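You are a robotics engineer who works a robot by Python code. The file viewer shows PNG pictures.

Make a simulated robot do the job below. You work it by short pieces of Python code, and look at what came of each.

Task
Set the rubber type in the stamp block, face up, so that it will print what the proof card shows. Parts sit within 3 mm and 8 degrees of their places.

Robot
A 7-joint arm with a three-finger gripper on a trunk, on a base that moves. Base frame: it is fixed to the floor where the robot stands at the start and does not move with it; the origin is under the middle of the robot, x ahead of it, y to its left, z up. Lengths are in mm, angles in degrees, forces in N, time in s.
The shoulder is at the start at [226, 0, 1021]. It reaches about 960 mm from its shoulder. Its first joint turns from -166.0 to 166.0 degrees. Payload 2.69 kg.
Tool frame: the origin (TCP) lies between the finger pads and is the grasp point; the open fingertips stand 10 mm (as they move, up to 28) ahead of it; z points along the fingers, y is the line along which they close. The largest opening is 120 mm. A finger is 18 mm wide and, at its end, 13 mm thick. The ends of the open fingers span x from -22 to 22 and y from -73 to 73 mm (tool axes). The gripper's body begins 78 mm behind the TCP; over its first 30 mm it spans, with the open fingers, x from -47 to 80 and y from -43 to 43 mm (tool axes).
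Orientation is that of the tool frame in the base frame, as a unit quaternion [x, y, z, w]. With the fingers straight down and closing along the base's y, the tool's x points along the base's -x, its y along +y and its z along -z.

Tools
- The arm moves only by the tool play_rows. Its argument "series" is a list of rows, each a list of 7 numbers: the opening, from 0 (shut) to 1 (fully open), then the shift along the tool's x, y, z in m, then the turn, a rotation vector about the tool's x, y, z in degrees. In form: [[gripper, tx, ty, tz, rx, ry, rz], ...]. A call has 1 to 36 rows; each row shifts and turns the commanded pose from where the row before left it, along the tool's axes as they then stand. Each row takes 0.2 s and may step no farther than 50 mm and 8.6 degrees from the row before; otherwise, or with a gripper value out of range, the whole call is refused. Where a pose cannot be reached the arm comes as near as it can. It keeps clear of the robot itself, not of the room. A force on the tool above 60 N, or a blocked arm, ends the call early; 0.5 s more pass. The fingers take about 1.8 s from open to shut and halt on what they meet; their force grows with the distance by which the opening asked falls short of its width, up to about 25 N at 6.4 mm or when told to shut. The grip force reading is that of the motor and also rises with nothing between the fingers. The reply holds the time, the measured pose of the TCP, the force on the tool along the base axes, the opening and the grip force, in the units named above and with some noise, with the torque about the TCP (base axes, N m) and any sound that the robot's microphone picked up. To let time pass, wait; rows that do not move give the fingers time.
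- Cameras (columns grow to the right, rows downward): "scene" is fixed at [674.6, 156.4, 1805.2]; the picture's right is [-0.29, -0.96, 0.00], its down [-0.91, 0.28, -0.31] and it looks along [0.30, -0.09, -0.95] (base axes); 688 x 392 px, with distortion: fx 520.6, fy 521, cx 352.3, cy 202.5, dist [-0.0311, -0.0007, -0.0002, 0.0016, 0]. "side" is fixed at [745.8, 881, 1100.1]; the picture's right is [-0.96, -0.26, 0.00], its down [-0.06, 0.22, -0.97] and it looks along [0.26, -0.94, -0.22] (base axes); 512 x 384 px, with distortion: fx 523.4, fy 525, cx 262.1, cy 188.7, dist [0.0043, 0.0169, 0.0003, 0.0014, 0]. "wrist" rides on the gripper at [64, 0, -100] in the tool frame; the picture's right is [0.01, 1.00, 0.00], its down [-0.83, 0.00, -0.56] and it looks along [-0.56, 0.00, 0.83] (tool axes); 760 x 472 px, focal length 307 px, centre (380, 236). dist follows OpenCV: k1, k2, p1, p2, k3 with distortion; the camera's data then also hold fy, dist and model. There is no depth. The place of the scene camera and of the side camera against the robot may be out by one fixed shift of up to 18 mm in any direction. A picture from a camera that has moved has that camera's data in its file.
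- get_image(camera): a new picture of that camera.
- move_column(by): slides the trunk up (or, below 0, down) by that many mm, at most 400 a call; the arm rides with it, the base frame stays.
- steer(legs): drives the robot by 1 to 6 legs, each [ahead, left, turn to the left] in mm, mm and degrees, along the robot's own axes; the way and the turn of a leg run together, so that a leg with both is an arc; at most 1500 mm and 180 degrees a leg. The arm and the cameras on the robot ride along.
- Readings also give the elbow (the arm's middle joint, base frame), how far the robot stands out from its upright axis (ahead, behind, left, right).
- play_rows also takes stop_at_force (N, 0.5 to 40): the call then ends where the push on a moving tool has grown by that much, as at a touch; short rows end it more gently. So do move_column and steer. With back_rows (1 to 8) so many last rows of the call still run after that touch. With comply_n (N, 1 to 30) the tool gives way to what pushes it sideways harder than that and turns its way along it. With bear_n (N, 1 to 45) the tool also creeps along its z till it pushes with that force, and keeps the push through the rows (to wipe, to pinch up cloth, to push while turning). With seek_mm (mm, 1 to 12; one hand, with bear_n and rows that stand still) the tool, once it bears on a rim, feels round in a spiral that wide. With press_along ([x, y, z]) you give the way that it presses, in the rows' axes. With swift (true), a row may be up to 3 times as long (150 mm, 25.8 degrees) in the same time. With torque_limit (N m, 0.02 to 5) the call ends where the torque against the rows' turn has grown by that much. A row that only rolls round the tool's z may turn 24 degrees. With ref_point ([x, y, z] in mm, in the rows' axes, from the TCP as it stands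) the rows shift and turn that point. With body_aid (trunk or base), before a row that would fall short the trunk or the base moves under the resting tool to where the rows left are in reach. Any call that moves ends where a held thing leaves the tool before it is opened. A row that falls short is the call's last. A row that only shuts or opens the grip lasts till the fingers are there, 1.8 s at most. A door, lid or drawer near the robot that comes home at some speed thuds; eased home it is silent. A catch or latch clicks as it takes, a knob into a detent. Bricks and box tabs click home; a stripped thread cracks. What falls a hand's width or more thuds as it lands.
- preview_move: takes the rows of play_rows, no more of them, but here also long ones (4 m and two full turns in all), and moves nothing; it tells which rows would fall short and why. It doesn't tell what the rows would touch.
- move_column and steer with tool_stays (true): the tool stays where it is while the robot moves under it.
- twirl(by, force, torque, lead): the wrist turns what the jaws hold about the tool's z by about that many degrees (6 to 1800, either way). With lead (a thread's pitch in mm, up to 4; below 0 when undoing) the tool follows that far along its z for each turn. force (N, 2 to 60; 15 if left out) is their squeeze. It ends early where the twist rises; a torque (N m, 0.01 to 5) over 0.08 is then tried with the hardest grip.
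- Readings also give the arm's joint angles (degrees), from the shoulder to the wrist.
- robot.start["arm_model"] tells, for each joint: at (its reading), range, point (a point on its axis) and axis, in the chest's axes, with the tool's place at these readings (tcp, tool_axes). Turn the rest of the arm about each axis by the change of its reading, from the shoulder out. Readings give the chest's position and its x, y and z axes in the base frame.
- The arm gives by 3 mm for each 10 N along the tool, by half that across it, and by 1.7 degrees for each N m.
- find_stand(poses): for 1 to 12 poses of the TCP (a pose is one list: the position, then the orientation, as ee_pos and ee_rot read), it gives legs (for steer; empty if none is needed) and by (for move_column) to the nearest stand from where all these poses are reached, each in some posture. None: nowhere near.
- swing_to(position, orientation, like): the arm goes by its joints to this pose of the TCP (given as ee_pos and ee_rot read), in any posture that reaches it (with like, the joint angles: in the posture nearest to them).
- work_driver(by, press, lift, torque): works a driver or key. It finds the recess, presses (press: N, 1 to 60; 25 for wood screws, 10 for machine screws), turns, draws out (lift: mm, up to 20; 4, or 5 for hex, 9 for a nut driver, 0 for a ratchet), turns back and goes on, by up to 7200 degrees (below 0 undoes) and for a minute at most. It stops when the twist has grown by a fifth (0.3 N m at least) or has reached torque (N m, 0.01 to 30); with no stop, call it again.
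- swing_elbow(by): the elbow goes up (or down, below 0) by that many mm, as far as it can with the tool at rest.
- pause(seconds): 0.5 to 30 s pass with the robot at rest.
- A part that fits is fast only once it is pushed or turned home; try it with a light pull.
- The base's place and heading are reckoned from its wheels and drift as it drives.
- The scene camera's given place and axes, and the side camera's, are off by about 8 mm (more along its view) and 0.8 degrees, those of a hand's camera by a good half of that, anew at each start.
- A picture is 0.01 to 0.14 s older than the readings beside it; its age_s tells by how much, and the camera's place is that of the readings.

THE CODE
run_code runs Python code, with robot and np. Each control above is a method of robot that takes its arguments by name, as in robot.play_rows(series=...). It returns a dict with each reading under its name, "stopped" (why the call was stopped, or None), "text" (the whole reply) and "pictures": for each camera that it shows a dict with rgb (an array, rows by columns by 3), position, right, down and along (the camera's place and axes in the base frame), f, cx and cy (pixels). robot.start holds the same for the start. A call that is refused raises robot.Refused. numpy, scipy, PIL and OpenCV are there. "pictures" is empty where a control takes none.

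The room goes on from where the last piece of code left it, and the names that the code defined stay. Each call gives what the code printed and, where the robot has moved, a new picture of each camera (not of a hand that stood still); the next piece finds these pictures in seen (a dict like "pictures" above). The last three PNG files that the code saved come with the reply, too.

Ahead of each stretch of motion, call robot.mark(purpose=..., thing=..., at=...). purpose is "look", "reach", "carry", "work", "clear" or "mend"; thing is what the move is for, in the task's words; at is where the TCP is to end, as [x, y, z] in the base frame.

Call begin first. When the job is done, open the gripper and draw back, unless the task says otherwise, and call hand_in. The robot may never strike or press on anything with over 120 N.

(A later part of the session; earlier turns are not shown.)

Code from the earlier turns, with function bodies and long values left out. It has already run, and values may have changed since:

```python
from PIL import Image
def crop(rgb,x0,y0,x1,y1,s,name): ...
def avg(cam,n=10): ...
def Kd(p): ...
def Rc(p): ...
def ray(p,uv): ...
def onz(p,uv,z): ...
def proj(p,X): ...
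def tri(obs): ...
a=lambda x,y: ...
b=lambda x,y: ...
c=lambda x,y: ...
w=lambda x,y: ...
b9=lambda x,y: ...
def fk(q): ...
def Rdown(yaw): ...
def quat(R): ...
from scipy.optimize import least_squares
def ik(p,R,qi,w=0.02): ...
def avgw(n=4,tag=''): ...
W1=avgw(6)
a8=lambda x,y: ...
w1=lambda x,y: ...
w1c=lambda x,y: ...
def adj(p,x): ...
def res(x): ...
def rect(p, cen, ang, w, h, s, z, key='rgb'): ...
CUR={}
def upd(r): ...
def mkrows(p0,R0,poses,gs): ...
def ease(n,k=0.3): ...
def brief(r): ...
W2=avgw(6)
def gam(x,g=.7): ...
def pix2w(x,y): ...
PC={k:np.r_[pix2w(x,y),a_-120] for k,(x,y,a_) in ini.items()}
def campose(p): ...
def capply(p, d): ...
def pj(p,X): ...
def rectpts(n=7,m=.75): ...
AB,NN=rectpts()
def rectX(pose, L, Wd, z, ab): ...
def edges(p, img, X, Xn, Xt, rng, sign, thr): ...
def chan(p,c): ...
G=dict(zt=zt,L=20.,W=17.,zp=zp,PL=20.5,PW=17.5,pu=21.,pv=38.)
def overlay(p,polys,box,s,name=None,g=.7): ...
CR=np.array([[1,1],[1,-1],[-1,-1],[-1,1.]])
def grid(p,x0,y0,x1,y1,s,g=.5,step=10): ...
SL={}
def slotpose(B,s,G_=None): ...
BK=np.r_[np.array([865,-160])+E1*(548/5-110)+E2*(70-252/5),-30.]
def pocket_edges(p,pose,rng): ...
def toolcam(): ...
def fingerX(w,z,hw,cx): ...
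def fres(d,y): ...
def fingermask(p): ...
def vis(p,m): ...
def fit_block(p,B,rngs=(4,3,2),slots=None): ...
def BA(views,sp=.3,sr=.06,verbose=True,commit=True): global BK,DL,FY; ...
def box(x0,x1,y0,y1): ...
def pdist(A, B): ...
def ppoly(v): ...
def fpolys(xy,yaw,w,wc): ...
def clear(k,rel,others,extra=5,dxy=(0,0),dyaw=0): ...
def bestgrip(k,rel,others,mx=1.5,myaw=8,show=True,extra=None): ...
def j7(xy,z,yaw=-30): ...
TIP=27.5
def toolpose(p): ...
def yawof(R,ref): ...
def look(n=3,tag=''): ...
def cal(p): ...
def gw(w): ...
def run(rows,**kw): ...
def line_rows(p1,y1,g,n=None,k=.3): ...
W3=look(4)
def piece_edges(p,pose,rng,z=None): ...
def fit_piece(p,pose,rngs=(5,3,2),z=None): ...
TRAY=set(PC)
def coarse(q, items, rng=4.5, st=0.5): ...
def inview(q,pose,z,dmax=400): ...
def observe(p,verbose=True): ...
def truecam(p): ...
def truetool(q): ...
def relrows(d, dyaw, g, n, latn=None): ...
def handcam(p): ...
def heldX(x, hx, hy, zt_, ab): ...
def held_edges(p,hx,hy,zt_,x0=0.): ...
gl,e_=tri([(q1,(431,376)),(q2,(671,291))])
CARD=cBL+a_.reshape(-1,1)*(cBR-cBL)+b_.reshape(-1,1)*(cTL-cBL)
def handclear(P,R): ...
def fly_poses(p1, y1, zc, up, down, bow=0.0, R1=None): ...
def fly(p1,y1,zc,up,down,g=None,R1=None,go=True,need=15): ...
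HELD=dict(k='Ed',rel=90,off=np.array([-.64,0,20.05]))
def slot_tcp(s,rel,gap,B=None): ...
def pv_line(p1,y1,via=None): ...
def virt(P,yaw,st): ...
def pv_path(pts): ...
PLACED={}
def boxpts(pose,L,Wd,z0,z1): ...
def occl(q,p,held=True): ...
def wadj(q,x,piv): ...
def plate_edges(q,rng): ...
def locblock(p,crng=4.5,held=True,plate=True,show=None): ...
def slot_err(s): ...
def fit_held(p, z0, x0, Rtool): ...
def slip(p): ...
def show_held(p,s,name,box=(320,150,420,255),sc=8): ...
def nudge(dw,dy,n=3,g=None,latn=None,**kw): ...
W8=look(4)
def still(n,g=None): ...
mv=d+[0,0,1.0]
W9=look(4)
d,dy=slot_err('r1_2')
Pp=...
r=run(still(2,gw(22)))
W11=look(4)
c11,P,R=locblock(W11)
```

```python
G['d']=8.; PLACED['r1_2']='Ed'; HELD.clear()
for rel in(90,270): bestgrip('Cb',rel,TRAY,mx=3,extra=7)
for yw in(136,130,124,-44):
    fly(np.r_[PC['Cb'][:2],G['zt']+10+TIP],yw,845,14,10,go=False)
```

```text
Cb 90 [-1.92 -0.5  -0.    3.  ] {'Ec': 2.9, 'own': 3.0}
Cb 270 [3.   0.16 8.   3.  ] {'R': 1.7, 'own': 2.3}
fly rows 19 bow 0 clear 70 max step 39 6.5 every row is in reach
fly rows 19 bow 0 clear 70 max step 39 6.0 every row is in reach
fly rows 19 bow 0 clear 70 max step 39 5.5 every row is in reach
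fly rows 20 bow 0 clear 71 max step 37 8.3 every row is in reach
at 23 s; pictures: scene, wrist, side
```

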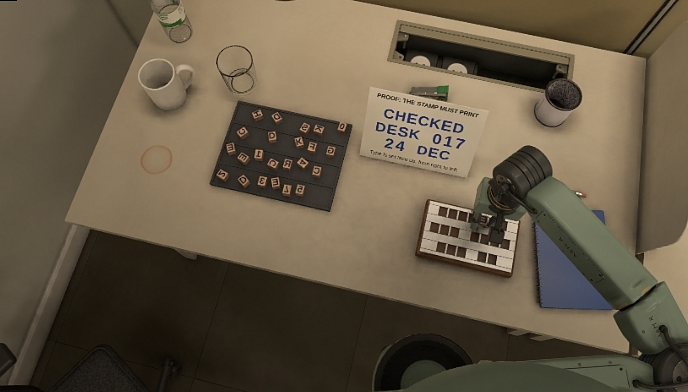

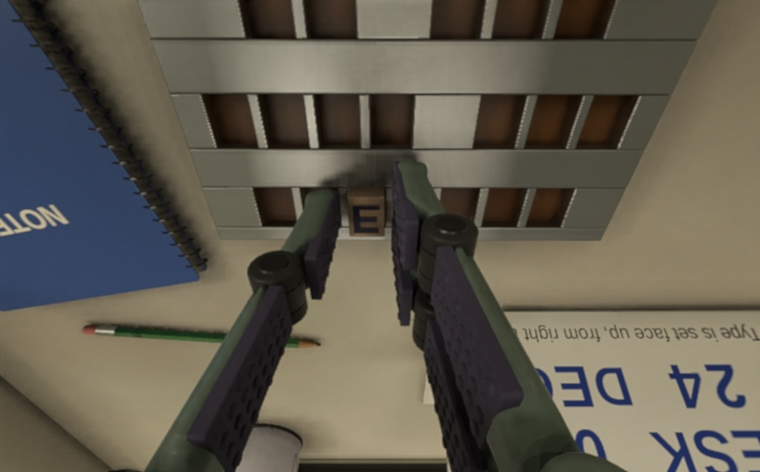

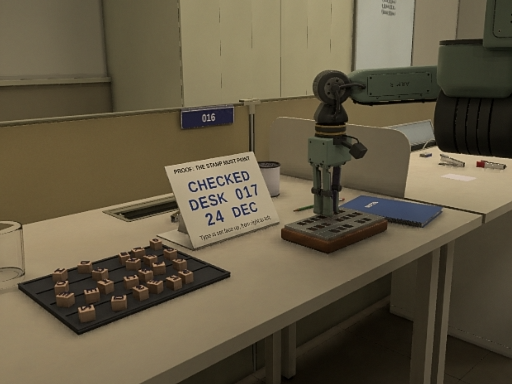

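```python
PS={k:.45 for k in PC}
for k in('5','Cc','4','G','F'): PS[k]=.2
for k in('H','2','Ka','0'): PS[k]=1.5
OFFT=np.array([2.2,3.,-.8,0,0,.3])
def loctray(p,crng=6,skip=(),update=True,verbose=False):
    global OFFT
    q=wadj(cal(p),OFFT,np.r_[BK[:2],800.]); P0=truetool(q)[0]; q['fm']=fingermask(p); chan(q,0)
    ks=[k for k in TRAY if k not in skip and inview(q,PC[k],G['zt'],260)]
    sh=coarse(q,[(PC[k],G['L'],G['W'],G['zt'],0,-1) for k in ks],crng); x=np.r_[-sh,0,0,0,0]; est={k:PC[k].copy() for k in ks}
    for rngs in((5,3,2),(2.5,2)):
        c_=wadj(q,x,P0); ob={}
        for k in ks:
            f_=fit_piece(c_,est[k],rngs)
            if f_[3] is not None and (f_[1]>=3).sum()>=3 and f_[2]<.6 and np.linalg.norm(f_[0][:2]-PC[k][:2])<3.5: ob[k]=f_[3]; est[k]=f_[0]
            elif verbose: print('  no fit',k,f_[0]-PC[k],f_[1],f_[2])
        kk=list(ob)
        def f(y):
            c2=wadj(q,y[:6],P0); o=[y[:2]/5,[y[2]/1.],y[3:5]/.15,[y[5]/.3]]
            for i,k in enumerate(kk):
                v=y[6+3*i:9+3*i]; m,n,ok=ob[k]; e=(np.sum((pj(c2,rectX(v,G['L'],G['W'],G['zt'],AB))-m)*n,1)+G['bias'])[ok]/.4
                o+=[np.sign(e)*np.sqrt(2*(np.sqrt(1+e*e)-1))*.6,(v-PC[k])/PS[k]/[1,1,4]]
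            return np.concatenate(o)
        s_=least_squares(f,np.r_[x,np.concatenate([est[k] for k in kk])]); x=s_.x[:6]
        for i,k in enumerate(kk): est[k]=s_.x[6+3*i:9+3*i]
    sd=np.sqrt(np.diag(np.linalg.inv(s_.jac.T@s_.jac))); c_=wadj(q,x,P0); p['true']=c_; p['obs']=ob; p['bobs']={}
    print('tray fit: corr',x,'sd',sd[:3],'pieces',{k:np.round(est[k]-PC[k],1).tolist() if verbose else round(float(np.linalg.norm((est[k]-PC[k])[:2])),1) for k in kk})
    if update:
        for k in kk: PC[k]=est[k].copy(); PS[k]=max(.2,1/np.sqrt(1/PS[k]**2+1/.4**2))
    P,R=truetool(c_); CUR['p'],CUR['R']=P,R; CUR['yaw']=yawof(R,CUR['yaw_cmd']); return c_,P,R
_fly0=fly
def fly(p1,y1,zc,up,down,g=None,R1=None,go=True,need=15,settle=2):
    rows=_fly0(p1,y1,zc,up,down,g,R1,go=False,need=need); rows=rows+still(min(settle,36-len(rows)),rows[-1][0])
    if not go: return rows
    pv=robot.preview_move(series=rows)['text']; assert pv.startswith('every row'),pv
    CUR['yaw_cmd']=y1; r=run(rows); print(brief(r)); assert not r['stopped'], r['stopped']
    return r
JOB={}
def grip_target():
    k=JOB['k']; yw=PC[k][2]+JOB['rel']+JOB['o'][2]; yw=JOB['yaw']+(yw-JOB['yaw']+180)%360-180
    return np.r_[PC[k][:2]+Rdown(yw)[:2,:2]@JOB['o'][:2],G['zt']-JOB['gd']+TIP],yw
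def show_tray(p,name,box=(230,90,510,300),sc=5):
    c_=p['true']; t_,yw=grip_target(); w_=CUR['r']['grip_width']
    pol=[(rectX(PC[k],20,16,G['zt'],CR),(0,255,0)) for k in TRAY if inview(c_,PC[k],G['zt'],260)]
    pol+=[(np.c_[f,np.full(4,G['zt'])],(255,60,60)) for f in fpolys(t_[:2],yw,w_,w_)]
    return overlay(c_,pol,box,sc,name,.6)
def glyph(p,k,s=14):
    # the face of piece k, seen from above with its assumed top upward
    return gam(rect(p['true'],PC[k][:2],PC[k][2]-90,24,28,s,G['zt']+.7),.55)
def reach(k,rel,slot,yaw,w_,o=(0,0,0),gd=6.):
    JOB.clear(); JOB.update(k=k,rel=rel,slot=slot,yaw=yaw,w=w_,o=np.array(o,float),gd=gd); assert SL[slot][2]==k[0] and slot not in PLACED
    t_,yw=grip_target(); assert abs(yw-yaw)<15,(yw,yaw)
    robot.mark(purpose="reach",thing="rubber type "+k[0],at=[float(v) for v in t_])
    fly(t_+[0,0,gd+10],yw,845,14,10,g=gw(w_)); return hover_check()
def hover_check():
    p=look(4); c_,P,R=loctray(p); t_,yw=grip_target(); k=JOB['k']; w_=CUR['r']['grip_width']
    print('to grasp (tool axes)',R.T@(t_-P),'turn %.2f'%(yw-CUR['yaw']),'seen',k in p['obs'],'lean',R[:2,2]*57.3)
    print('clearances',{o:round(float(d),1) for o in TRAY for d in [min(pdist(f,ppoly(PC[o])) for f in fpolys(t_[:2],yw,w_,w_))] if d<5})
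    im=show_tray(p,None); g_=glyph(p,k); im[:g_.shape[0],:g_.shape[1]]=g_; Image.fromarray(im).save('a.png'); JOB['hover']=p; return p
reach('Cb',90,'r1_0',136,22,o=(-1.9,-.5,0));
```

```text
fly rows 19 bow 0 clear 69 max step 40 6.5 every row is in reach
{'t': 27.4, 'stopped': None, 'ee_pos': [1155.2, 185.6, 807.9], 'wrist_force': [0.4, 0.0, 0.5], 'grip_width': 23.0, 'gripper_force': 0.1, 'joint angles': [22.8, 95.5, -91.5, 97.4, -84.5, 87.7, -163.3], 'elbow': [956.3, -116.8, 1055.1]}
tray fit: corr [ 0.97  2.39  0.43  0.02 -0.09  0.12] sd [0.15 0.14 0.17] pieces {'Ka': 0.1, '7': 0.1, 'Ec': 0.1, 'Ea': 0.1, 'R': 0.0, 'Cb': 0.1, '4': 0.0, 'Kb': 0.1, '1': 0.1, '3': 0.2, 'Ca': 0.1, 'Da': 0.1, 'F': 0.1, 'S': 0.1}
to grasp (tool axes) [ 1.9  -1.12 16.31] turn 0.10 seen True lean [-0.05  0.08]
clearances {'Ec': 2.8, 'Cb': 3.0}
at 27 s; pictures: scene, wrist, side, a.png
```

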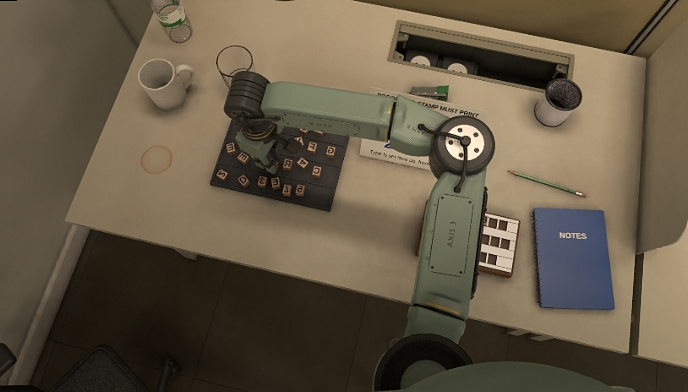

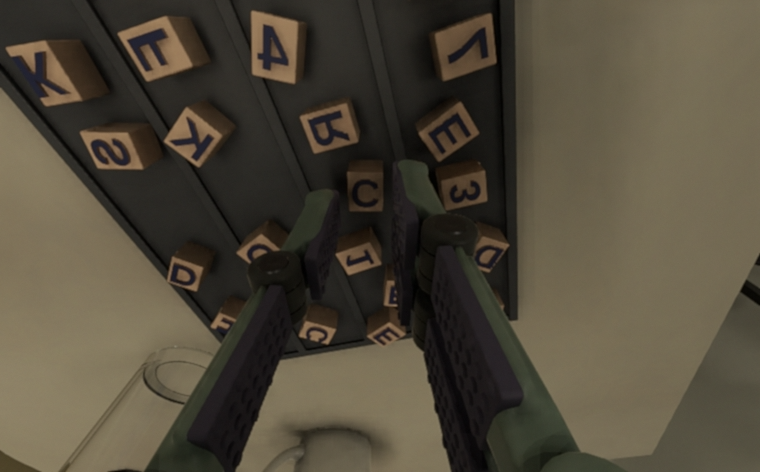

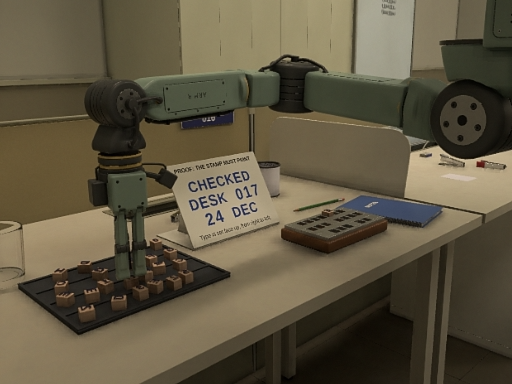

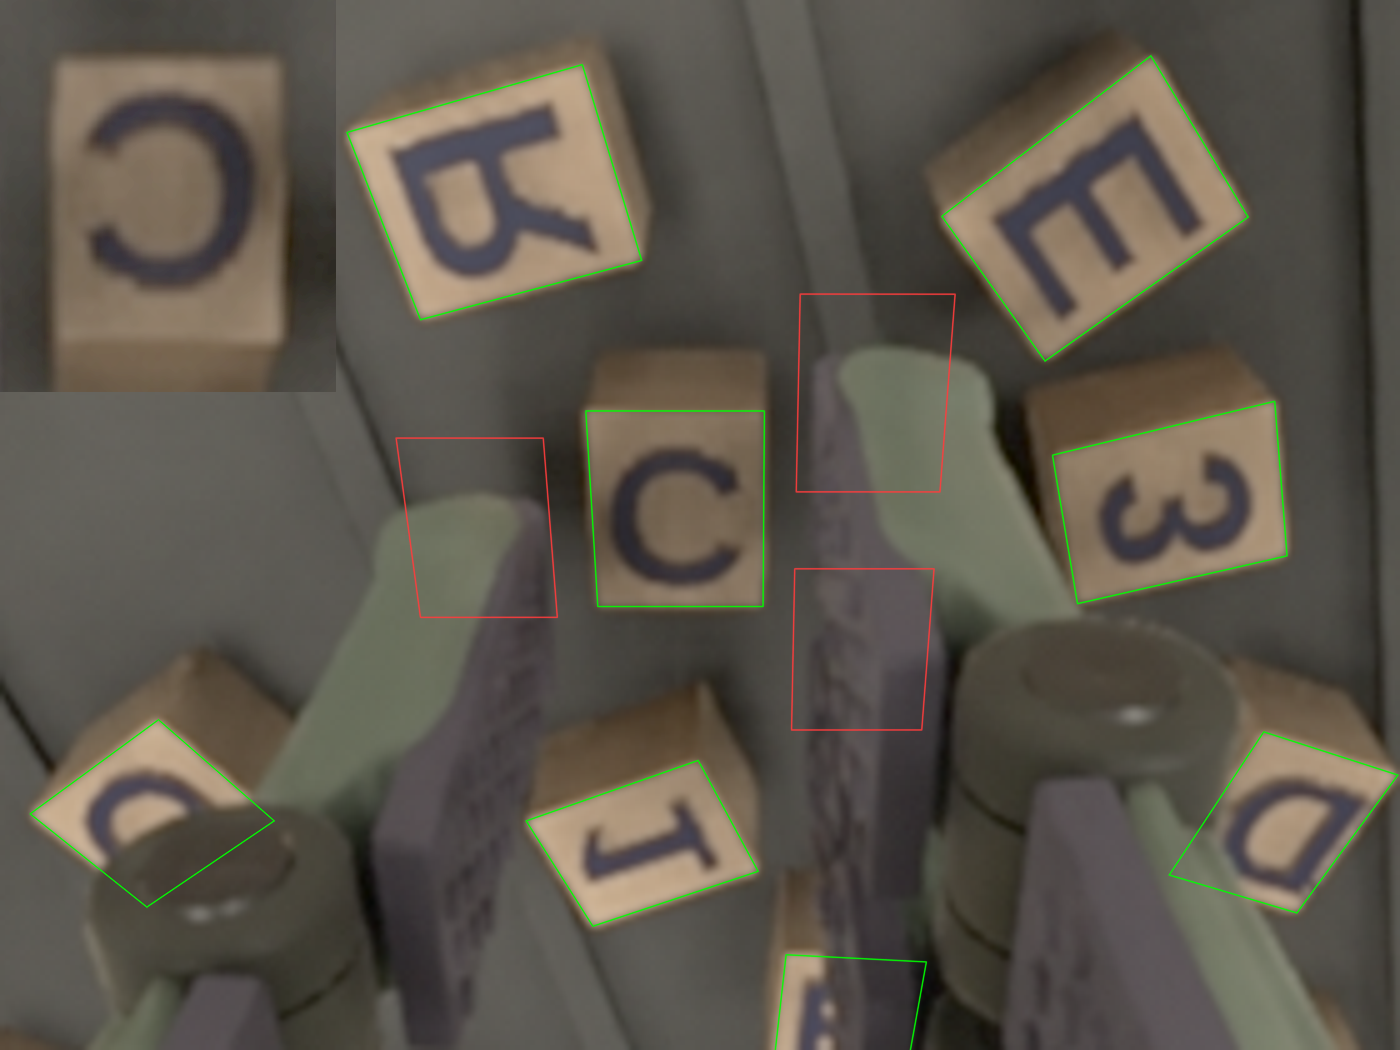

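```python
def fit_held(p,z0,x0,Rtool):
    hx,hy=(G['L']/2,G['W']/2) if HELD['rel']%180 else (G['W']/2,G['L']/2)
    c_=handcam(p); t=np.linspace(-.7,.7,9); o=np.ones(9); dn=Rtool.T@[0,0,-1.]; tilt=np.degrees(np.arctan2(dn[0],dn[2]))
    E_=[(np.c_[o,t,0*o],[1,0,0],.7,1),(np.c_[-o,t,0*o],[-1,0,0],1,1),(np.c_[o,t,G['h']*o],[0,0,1],-1,.3)]
    XX=lambda x,ab:heldX([x[0],0,tilt,x[1]],hx,hy,z0,ab); x=np.array([x0,0.])
    for rng in(4,2.5):
        ob=[]
        for ab,nrm,bf,wt in E_:
            X=XX(x,ab); m,n,ok,inn,ou,off=edges(c_,chan(p,0),X,X+nrm,X+[0,1,0],rng,-1,1.2); ob.append((ab,m,n,ok,bf*G['bias'],wt))
        f=lambda x:np.r_[np.concatenate([wt*(np.sum((pj(c_,XX(x,ab))-m)*n,1)+b_)[ok] for ab,m,n,ok,b_,wt in ob]),.05*x[1],.01*(x[0]-x0)]
        x=least_squares(f,x,loss='soft_l1',f_scale=.4).x
    rs=[(round(float(np.mean((np.sum((pj(c_,XX(x,ab))-m)*n,1)+b_)[ok])),2),int(ok.sum())) if ok.any() else None for ab,m,n,ok,b_,wt in ob]
    print('held x,turn',x,'expected x %.2f z %.2f tilt %.2f'%(x0,z0,tilt),'edge resid',rs)
    HELD.update(off=np.array([x[0],0,z0]),fit=np.array([x[0],z0,tilt,x[1]]),foot=XX(x,np.array([[0,0,G['h']]]))[0],ref=p,hxy=(hx,hy))
    return rs
def grasp():
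    k=JOB['k']; t_,yw=grip_target(); P,R=CUR['p'],CUR['R']; wc=16 if JOB['rel']%180 else 20; dy=yw-CUR['yaw']
    rows=relrows(R.T@(t_-P),dy,CUR['g'],5,2)+still(1); rows+=still(2,gw(wc-2.5))
    r=run(rows,stop_at_force=6); CUR['yaw_cmd']+=dy; print(brief(r)); assert not r['stopped'],r['stopped']
    return after_grasp()
def after_grasp():
    k=JOB['k']; r=CUR['r']; wc=16 if JOB['rel']%180 else 20
    assert abs(r['grip_width']-wc)<.9 and r['gripper_force']>3,'grip'
    p=look(4); c_,P,R=loctray(p,skip=(k,),update=False); e=R.T@(np.r_[PC[k][:2],G['zt']]-P)
    HELD.clear(); HELD.update(k=k,rel=JOB['rel']); rs=fit_held(p,e[2],e[0],R); print('piece was at',e)
    assert abs(HELD['off'][0]-e[0])<1.2 and abs(HELD['fit'][3])<3.5 and 3.8<TIP-e[2]<8.2,'seat in fingers'
    TRAY.discard(k)
def carry(gap=4.,yaw=None):
    s=JOB['slot']; t_,yw=slot_tcp(s,HELD['rel'],gap)
    if yaw is not None: assert abs((yw-yaw+180)%360-180)<3; yw=yaw+(yw-yaw+180)%360-180
    robot.mark(purpose="carry",thing="rubber type "+HELD['k'][0],at=[float(t_[0]),float(t_[1]),float(t_[2]-gap-8)])
    fly(t_,yw,850,22,13); return block_check('a.png')
OFFS=np.array([2.2,3.1,-1.,0,0,.3])
def block_check(name=None):
    p=look(4); c_,P,R=locblock(p); d,dy=slot_err(JOB['slot']); JOB['d'],JOB['dy'],JOB['slip']=d,dy,slip(p)
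    if name: show_held(p,JOB['slot'],name,(280,130,450,270),6)
    return p
Image.fromarray(np.hstack([glyph(JOB['hover'],k,10) for k in('S','Ka','Kb','4','7','1','Ec','Da')])).save('b.png')
grasp(); carry();
```

```text
{'t': 29.4, 'stopped': None, 'ee_pos': [1155.3, 185.9, 791.4], 'wrist_force': [-0.8, -0.2, 1.0], 'grip_width': 15.7, 'gripper_force': 5.3, 'joint angles': [22.9, 94.3, -92.9, 97.5, -85.9, 86.5, -163.3], 'elbow': [959.5, -119.3, 1047.5]}
tray fit: corr [ 0.57  1.41  0.25 -0.03 -0.09  0.05] sd [0.13 0.11 0.15] pieces {'7': 0.0, 'Ec': 0.0, 'R': 0.0, '4': 0.0, 'Kb': 0.1, '1': 0.0, '3': 0.0, 'Da': 0.0, 'F': 0.0, 'S': 0.1}
held x,turn [ 2.79 -0.44] expected x 2.74 z 20.48 tilt 0.03 edge resid [(-0.33, 9), (-0.22, 9), (-0.26, 9)]
piece was at [ 2.74  0.8  20.48]
fly rows 20 bow 0 clear 69 max step 41 6.1 every row is in reach
{'t': 33.9, 'stopped': None, 'ee_pos': [880.6, -243.0, 821.1], 'wrist_force': [0.4, -0.2, -0.8], 'grip_width': 15.7, 'gripper_force': 5.0, 'joint angles': [103.3, 95.7, -86.9, 126.6, -83.5, 89.3, -138.6], 'elbow': [521.5, -278.0, 1058.6]}
block fit: corr [-0.71 -0.76  0.27 -0.02 -0.11  0.  ] sd [0.07 0.06 0.11] n 370 rms 0.34
to pocket (tool x,y,down) [1.69 2.23 4.35] turn -0.17 lean [-0.22  0.04]
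glyph shift px [ 0.02 -0.12] match 0.93
at 34 s; pictures: scene, wrist, side, b.png, a.png
```

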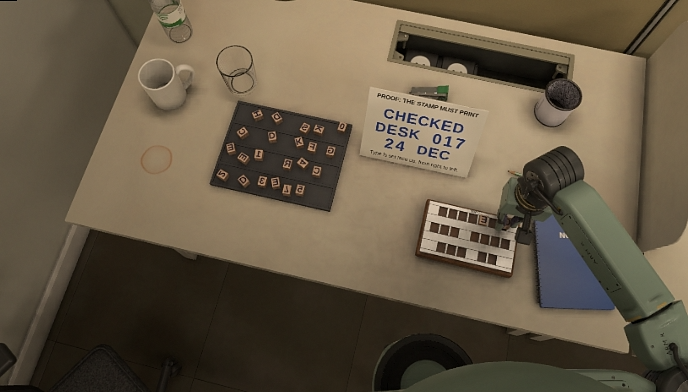

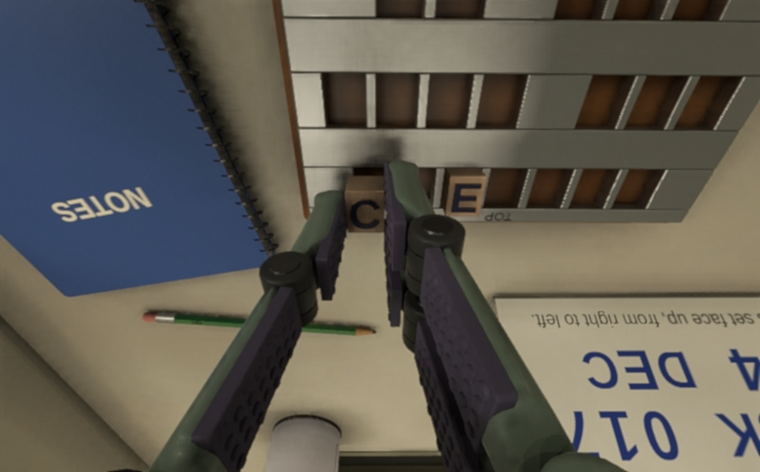

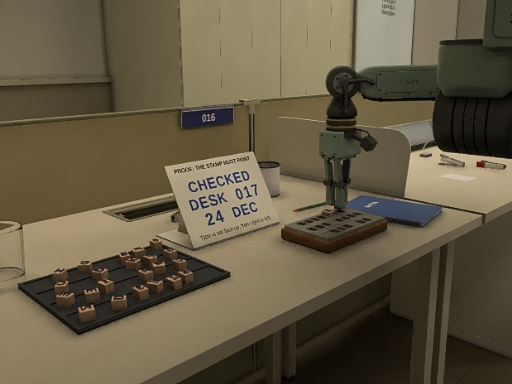

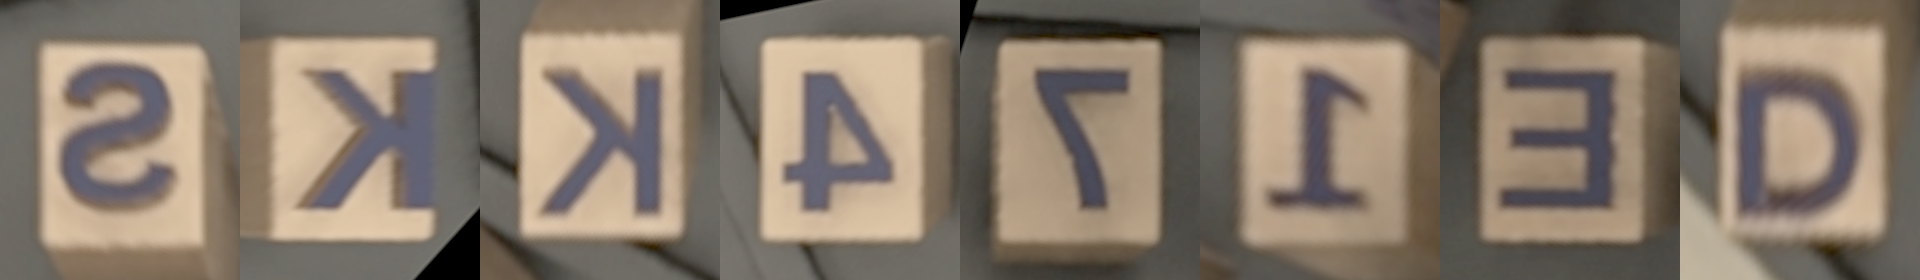

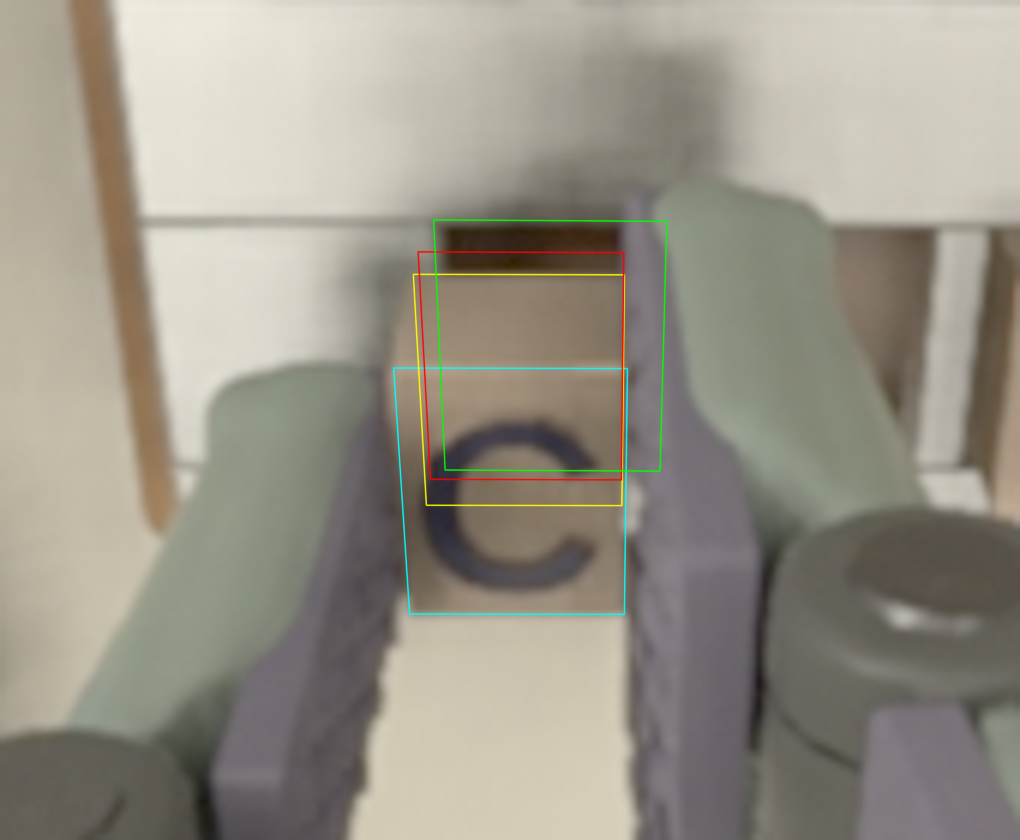

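```python
def toolerr(): return Rdown(CUR['yaw']).T@JOB['d']
def centre(bias=(0,0),tol=.5):
    # bring the foot just over the rim, centred (bias in tool x,y)
    for gap in(1.4,1.0,1.0):
        e=toolerr(); e[:2]+=bias
        if e[2]<2.2 and np.abs(e[:2]).max()<tol and abs(JOB['dy'])<.8: return True
        dy=JOB['dy'] if abs(JOB['dy'])>.25 else 0.
        r=run(relrows(CUR['R'].T@Rdown(CUR['yaw'])@(e-[0,0,min(gap,max(e[2],1.0))]),dy,CUR['g'],2)+still(2)); CUR['yaw_cmd']+=dy; assert not r['stopped']
        block_check()
    e=toolerr(); e[:2]+=bias; return np.abs(e[:2]).max()<tol+.15
def lower(depth=7.3,bias=(0,0),F=5,n=6):
    e=toolerr(); e[:2]+=bias; e[:2]*=.8; e[2]+=depth
    r=run(relrows(CUR['R'].T@Rdown(CUR['yaw'])@e,0,CUR['g'],n,1)+still(1),stop_at_force=F); print(brief(r))
    p=block_check('b.png'); return -toolerr()[2]
def release(extra=5.5):
    wc=16 if HELD['rel']%180 else 20
    robot.mark(purpose="clear",thing="rubber type "+HELD['k'][0],at=[float(v) for v in CUR['p']+[0,0,14]])
    r=run(still(1,gw(wc+extra))); print('released',r['grip_width'],r['wrist_force'],r['stopped'])
    p=look(4); locblock(p); slot_err(JOB['slot']); slip(p); show_held(p,JOB['slot'],'c.png',(280,130,450,270),6)
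    PLACED[JOB['slot']]=HELD['k']; JOB['rel_view']=p; HELD.clear()
BK[:2]+=[.1,2.4]; OFFS[:2]+=[.1,2.4]; OFFT[:2]+=[.8,1.9]; CUR['p'][:2]+=[.1,2.4]; OFFS[:2]+=[-.3,-.3]
HOV=[JOB['hover']]
if centre():
    dep=lower()
    if dep>3: release()
W2['true']=truecam(W2); W3['true']=truecam(W3); W1['true']=truecam(W1)
ks=['H','Da','Db','Dc','Ca','Cc','Ea','Eb','0','2']; SCt=None
Image.fromarray(np.vstack([np.hstack([glyph(W2 if k not in '0' else W3,k,6) for k in ks]),np.hstack([glyph(HOV[0],k,6) for k in ks]),np.hstack([glyph(W1,k,6) for k in ks])])).save('a.png')
```

```text
block fit: corr [ 0.57 -0.21 -1.08 -0.16 -0.13 -0.1 ] sd [0.07 0.06 0.11] n 376 rms 0.36
to pocket (tool x,y,down) [-0.49  0.4   2.12] turn -0.19 lean [-0.22  0.02]
glyph shift px [ 0.16 -0.16] match 0.92
{'t': 36.4, 'stopped': None, 'ee_pos': [879.5, -240.6, 809.9], 'wrist_force': [-0.9, -0.9, 2.9], 'grip_width': 15.7, 'gripper_force': 4.8, 'joint angles': [103.2, 94.9, -88.5, 127.2, -85.0, 88.4, -138.0], 'elbow': [524.3, -282.1, 1054.1]}
block fit: corr [-0.64  0.55  0.23 -0.04 -0.01 -0.07] sd [0.06 0.05 0.1 ] n 365 rms 0.40
to pocket (tool x,y,down) [ 0.42  0.15 -7.44] turn -0.15 lean [-0.16  0.01]
glyph shift px [ 0.15 -0.16] match 0.93
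released 21.5 [-1.2, -0.5, 1.7] None
block fit: corr [-0.65  0.56  0.38 -0.08 -0.03 -0.08] sd [0.06 0.05 0.11] n 358 rms 0.40
to pocket (tool x,y,down) [ 0.42  0.35 -7.64] turn -0.13 lean [-0.08 -0.04]
glyph shift px [ 0.63 -0.22] match 0.92
at 37 s; pictures: scene, wrist, side, b.png, c.png, a.png
```

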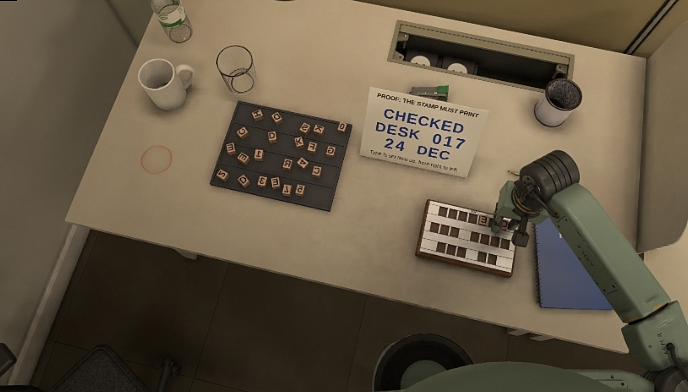

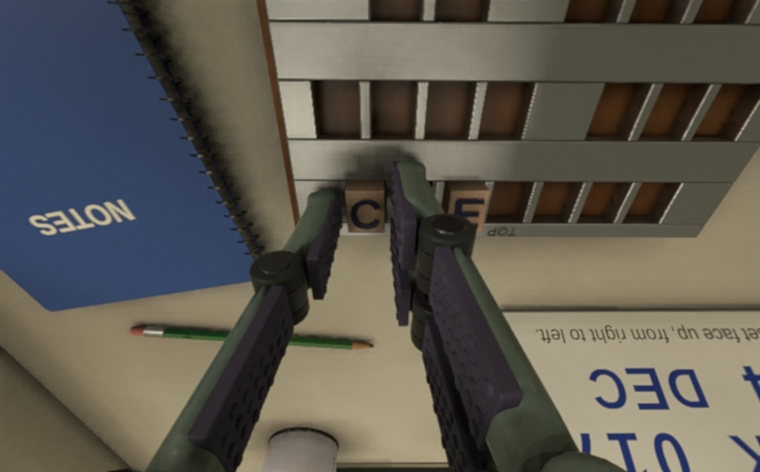

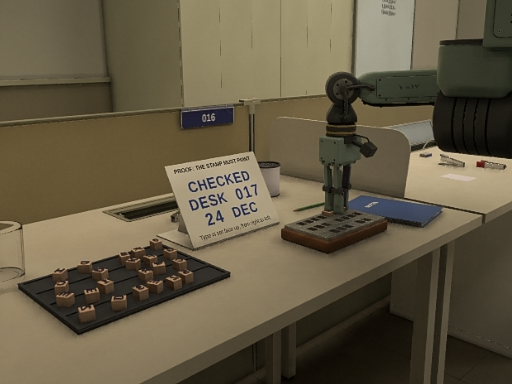

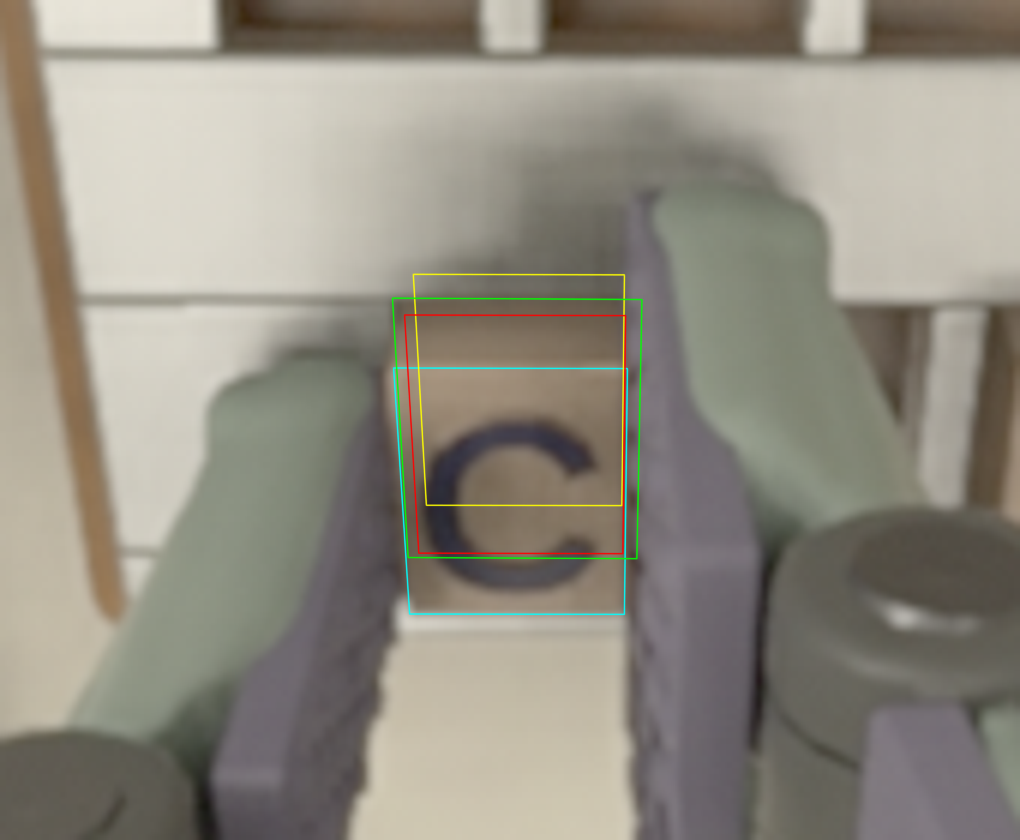

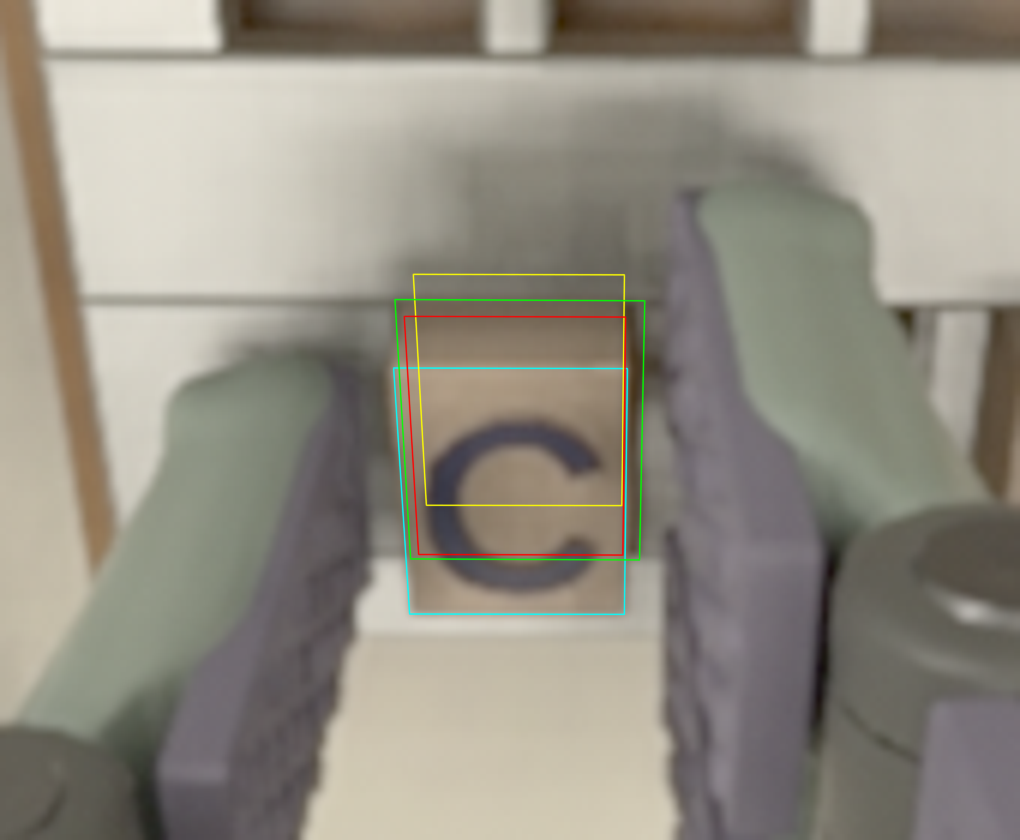

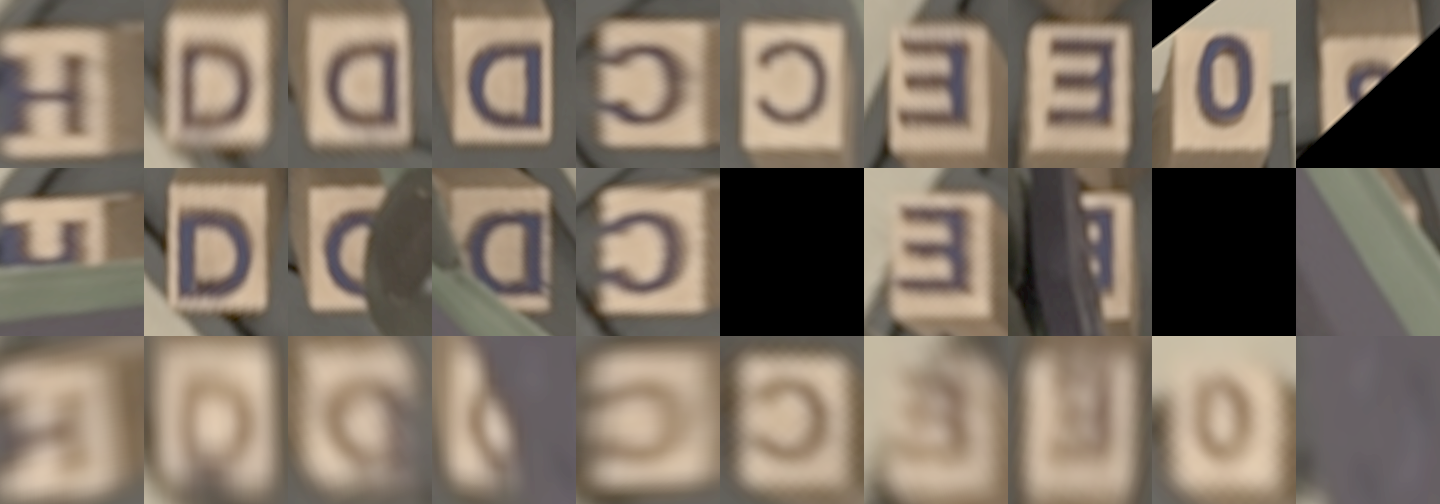

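```python
PC['Da'][2]+=180; G['d']=7.4
tt=np.linspace(0,2*np.pi,40)
def circ(r_,z): return np.c_[gl[0]+r_*np.cos(tt),gl[1]+r_*np.sin(tt),np.full(40,z)]
pol=[(circ(30,752),(0,255,0)),(circ(36,835),(255,0,0)),(circ(36,850),(255,255,0)),(circ(36,865),(0,255,255))]
A_=overlay(W1['true'],pol,(390,345,490,455),6,None,.6); B_=overlay(W2['true'],pol,(620,255,760,420),4,None,.6)
Image.fromarray(np.hstack([A_,B_])).save('a.png')
for k,yw in(('Da',-72),('H',-82),('Ka',-36),('0',-33),('0',-213),('0',-123),('0',57),('S',45),('S',-135),('Kb',0)): print(k,yw,round(handclear(np.r_[PC[k][:2],792],Rdown(yw))))
```

```text
Da -72 9
H -82 9
Ka -36 49
0 -33 3
0 -213 3
0 -123 5
0 57 5
S 45 76
S -135 82
Kb 0 102
at 37 s; pictures: a.png
```

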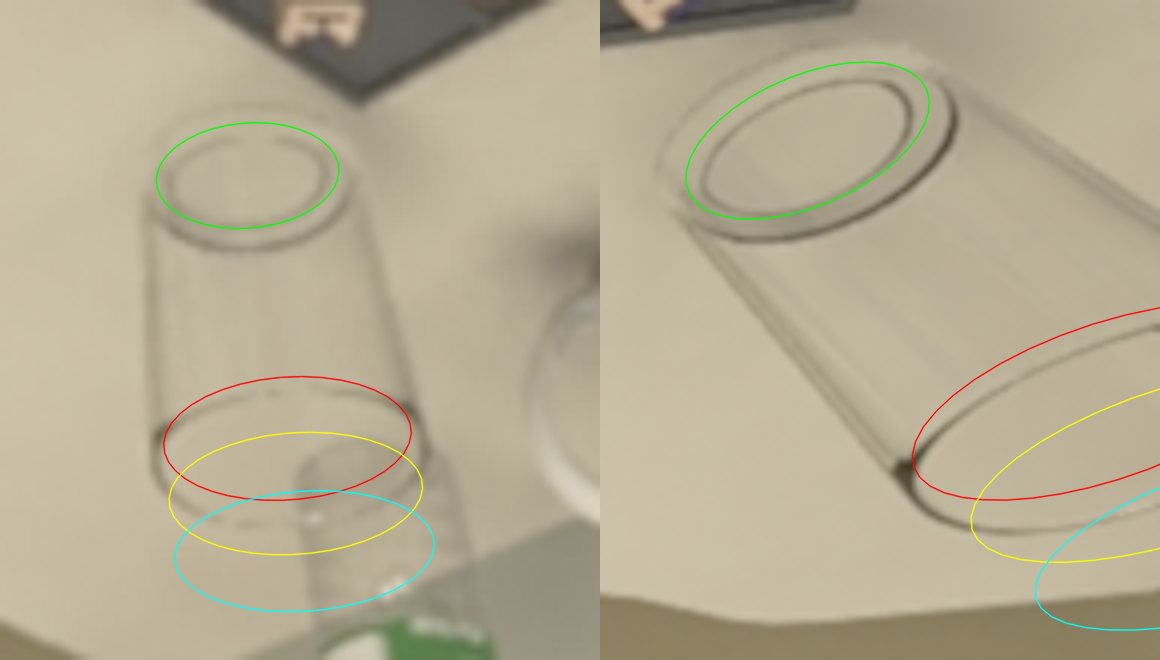

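```python
a_,b_=np.meshgrid(np.linspace(0,2*np.pi,40),np.linspace(752,843,20)); GLASS=np.c_[gl[0]+40*np.cos(a_.ravel()),gl[1]+40*np.sin(a_.ravel()),b_.ravel()]; OBST=np.r_[CARD,GLASS]
p=reach('Da',270,'r1_6',-72,22,gd=5.5); HOV.append(p)
Image.fromarray(np.hstack([glyph(p,k,16) for k in('H','Db','Ca')])).save('b.png')
```

```text
fly rows 25 bow 15 clear 23 max step 34 8.0 every row is in reach
{'t': 42.5, 'stopped': None, 'ee_pos': [1260.7, 148.8, 806.6], 'wrist_force': [0.2, 0.2, 0.6], 'grip_width': 22.0, 'gripper_force': 0.0, 'joint angles': [14.1, 102.4, -104.2, 71.4, -73.4, 81.1, 24.5], 'elbow': [979.2, -65.8, 1092.7]}
tray fit: corr [ 1.29 -1.78  0.84  0.04 -0.02 -0.03] sd [0.24 0.24 0.29] pieces {'H': 2.2, 'Eb': 0.1, 'Ea': 0.0, '4': 0.0, 'Kb': 0.0, 'Ca': 0.1, 'Da': 0.1}
to grasp (tool axes) [-1.66 -0.68 14.56] turn -0.52 seen True lean [-0.15  0.05]
clearances {'Da': 3.0}
at 43 s; pictures: scene, wrist, side, a.png, b.png
```

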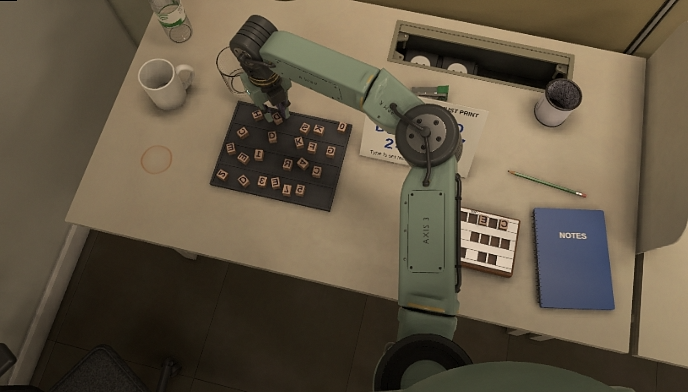

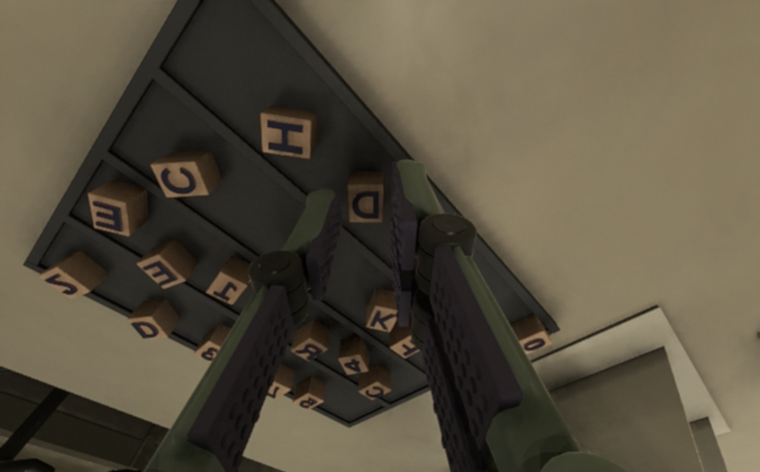

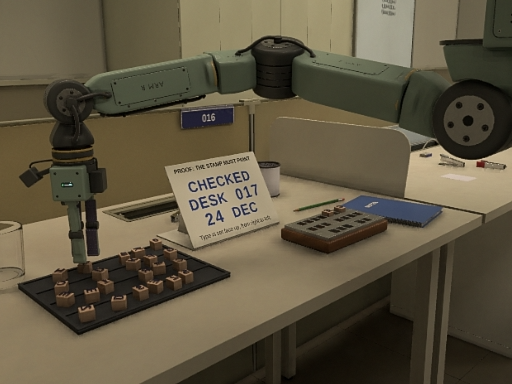

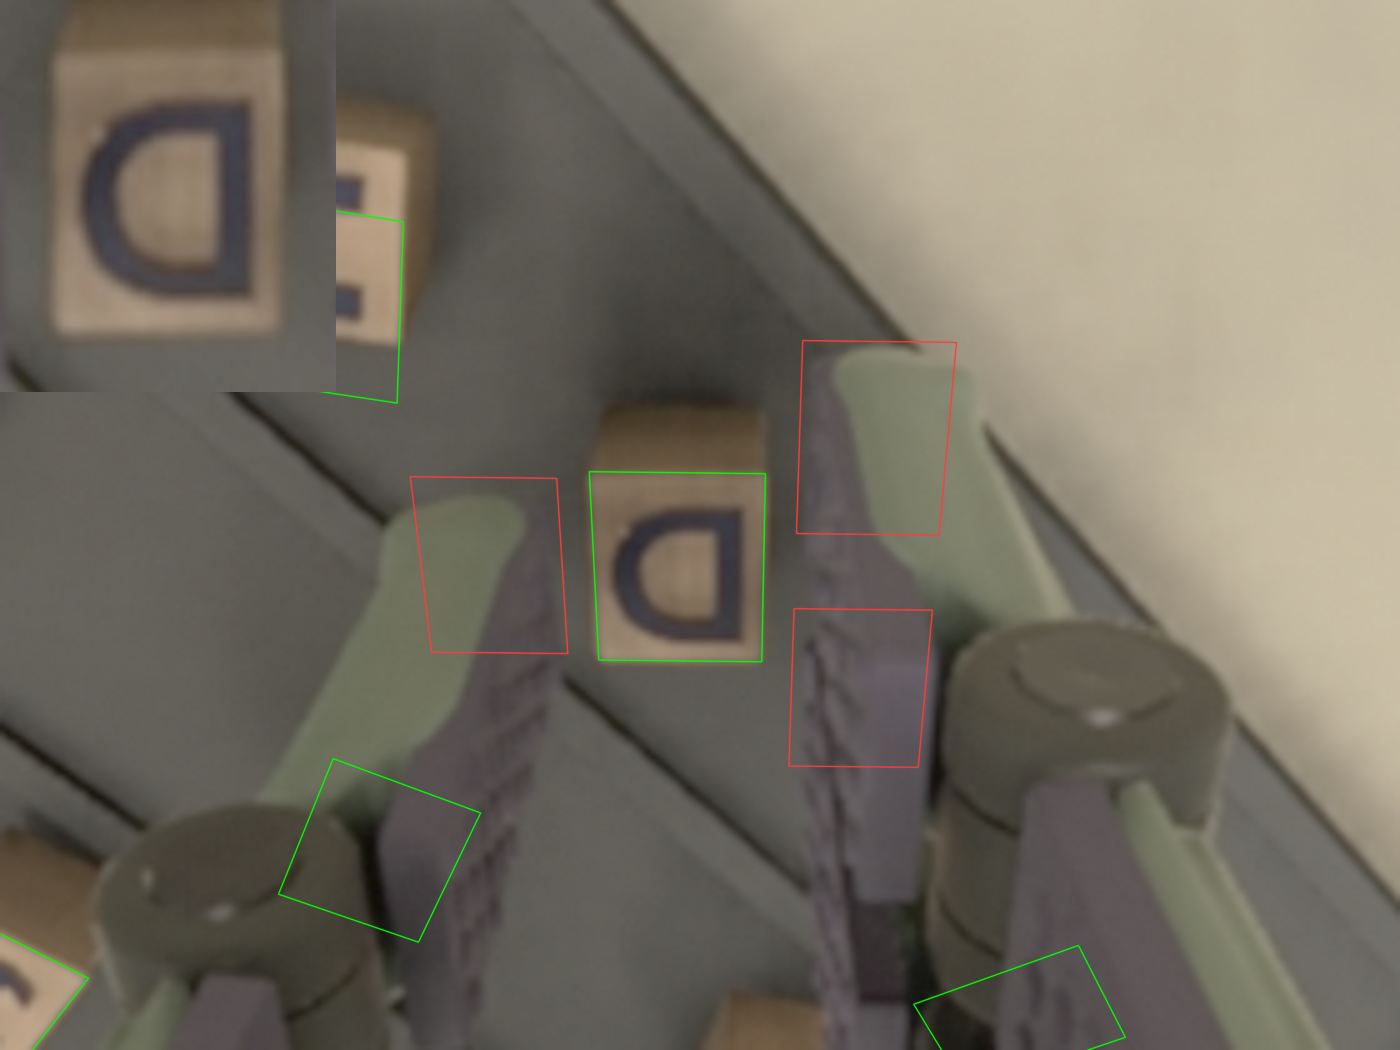

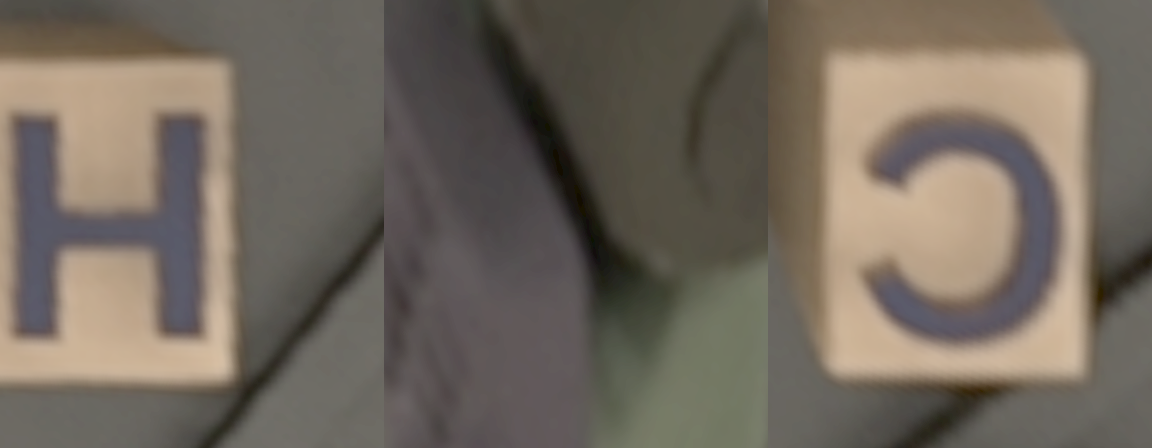

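```python
def refit(p,k,rng=7):
    c_=p['true']; best=None
    sh=coarse(c_,[(PC[k],G['L'],G['W'],G['zt'],0,-1)],rng); f_=fit_piece(c_,PC[k]+np.r_[sh,0],(4,3,2)); print(k,'moved in map by',f_[0]-PC[k],f_[1],f_[2]); return f_[0]
th=np.radians(PC['H'][2]+90); PC['H'][:2]+=5.3*np.array([np.cos(th),np.sin(th)])
PC['H']=refit(p,'H',1.5); PS['H']=.5
p=hover_check(); Image.fromarray(np.hstack([glyph(p,k,24) for k in('H',)])).save('b.png')
g_=rect(p['true'],PC['H'][:2],PC['H'][2]-90,24,28,20,G['zt']+1.2,'rgbf')[...,0]
def cross(prof,lv): i=np.where(np.diff(np.sign(prof-lv)))[0]; return (i+(lv-prof[i])/(prof[i+1]-prof[i]))/20
for nm,sl in(('stem',slice(140,160)),('bar',slice(220,260)),('stem',slice(322,342))):
    pr=g_[:,sl].mean(1); print(nm,cross(pr,(pr.max()+pr[120:440].min())/2))
assert 'Da' in p['obs'] and 'H' in p['obs']
grasp(); carry(yaw=-120);
```

```text
H moved in map by [0.09 0.03 0.32] [7 7 7 6] 0.11687956501721986
tray fit: corr [ 1.3  -1.75  0.85  0.03 -0.02 -0.02] sd [0.2  0.2  0.27] pieces {'H': 0.0, 'Eb': 0.0, 'Ea': 0.0, '4': 0.0, 'Kb': 0.0, 'Ca': 0.0, 'Da': 0.0}
to grasp (tool axes) [-1.66 -0.68 14.57] turn -0.68 seen True lean [-0.15  0.04]
clearances {'Da': 3.0}
stem [ 3.73  6.88 21.01 23.66]
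bar [ 3.77 12.64 15.6  23.65]
stem [ 3.76  6.74 21.02 23.77]
{'t': 44.5, 'stopped': None, 'ee_pos': [1260.7, 148.6, 793.1], 'wrist_force': [0.7, 0.2, 0.2], 'grip_width': 15.7, 'gripper_force': 4.8, 'joint angles': [14.2, 101.4, -104.9, 71.9, -74.1, 79.9, 25.7], 'elbow': [977.3, -67.8, 1081.9]}
tray fit: corr [-0.33 -1.49  0.8   0.05  0.    0.03] sd [0.2  0.22 0.28] pieces {'H': 0.0, 'Cc': 0.0, 'Eb': 0.0, 'Ea': 0.0, '4': 0.0, 'Ca': 0.0}
held x,turn [-0.02 -0.27] expected x -0.19 z 21.99 tilt 0.13 edge resid [(-0.08, 9), (-0.06, 9), (0.3, 9)]
piece was at [-0.19  0.35 21.99]
fly rows 17 bow 0 clear 24 max step 42 4.6 every row is in reach
{'t': 48.4, 'stopped': None, 'ee_pos': [937.4, -128.0, 822.6], 'wrist_force': [0.0, 0.1, -0.1], 'grip_width': 15.7, 'gripper_force': 5.2, 'joint angles': [87.7, 108.6, -91.3, 133.3, -77.4, 76.5, 62.2], 'elbow': [620.1, -285.5, 1135.1]}
block fit: corr [-2.16  0.   -0.57  0.04 -0.08 -0.03] sd [0.07 0.08 0.14] n 271 rms 0.22
to pocket (tool x,y,down) [ 4.4  -0.7   3.58] turn 0.07 lean [ 0.3  -0.21]
glyph shift px [-0.03  0.1 ] match 0.97
at 48 s; pictures: scene, wrist, side, b.png, a.png
```

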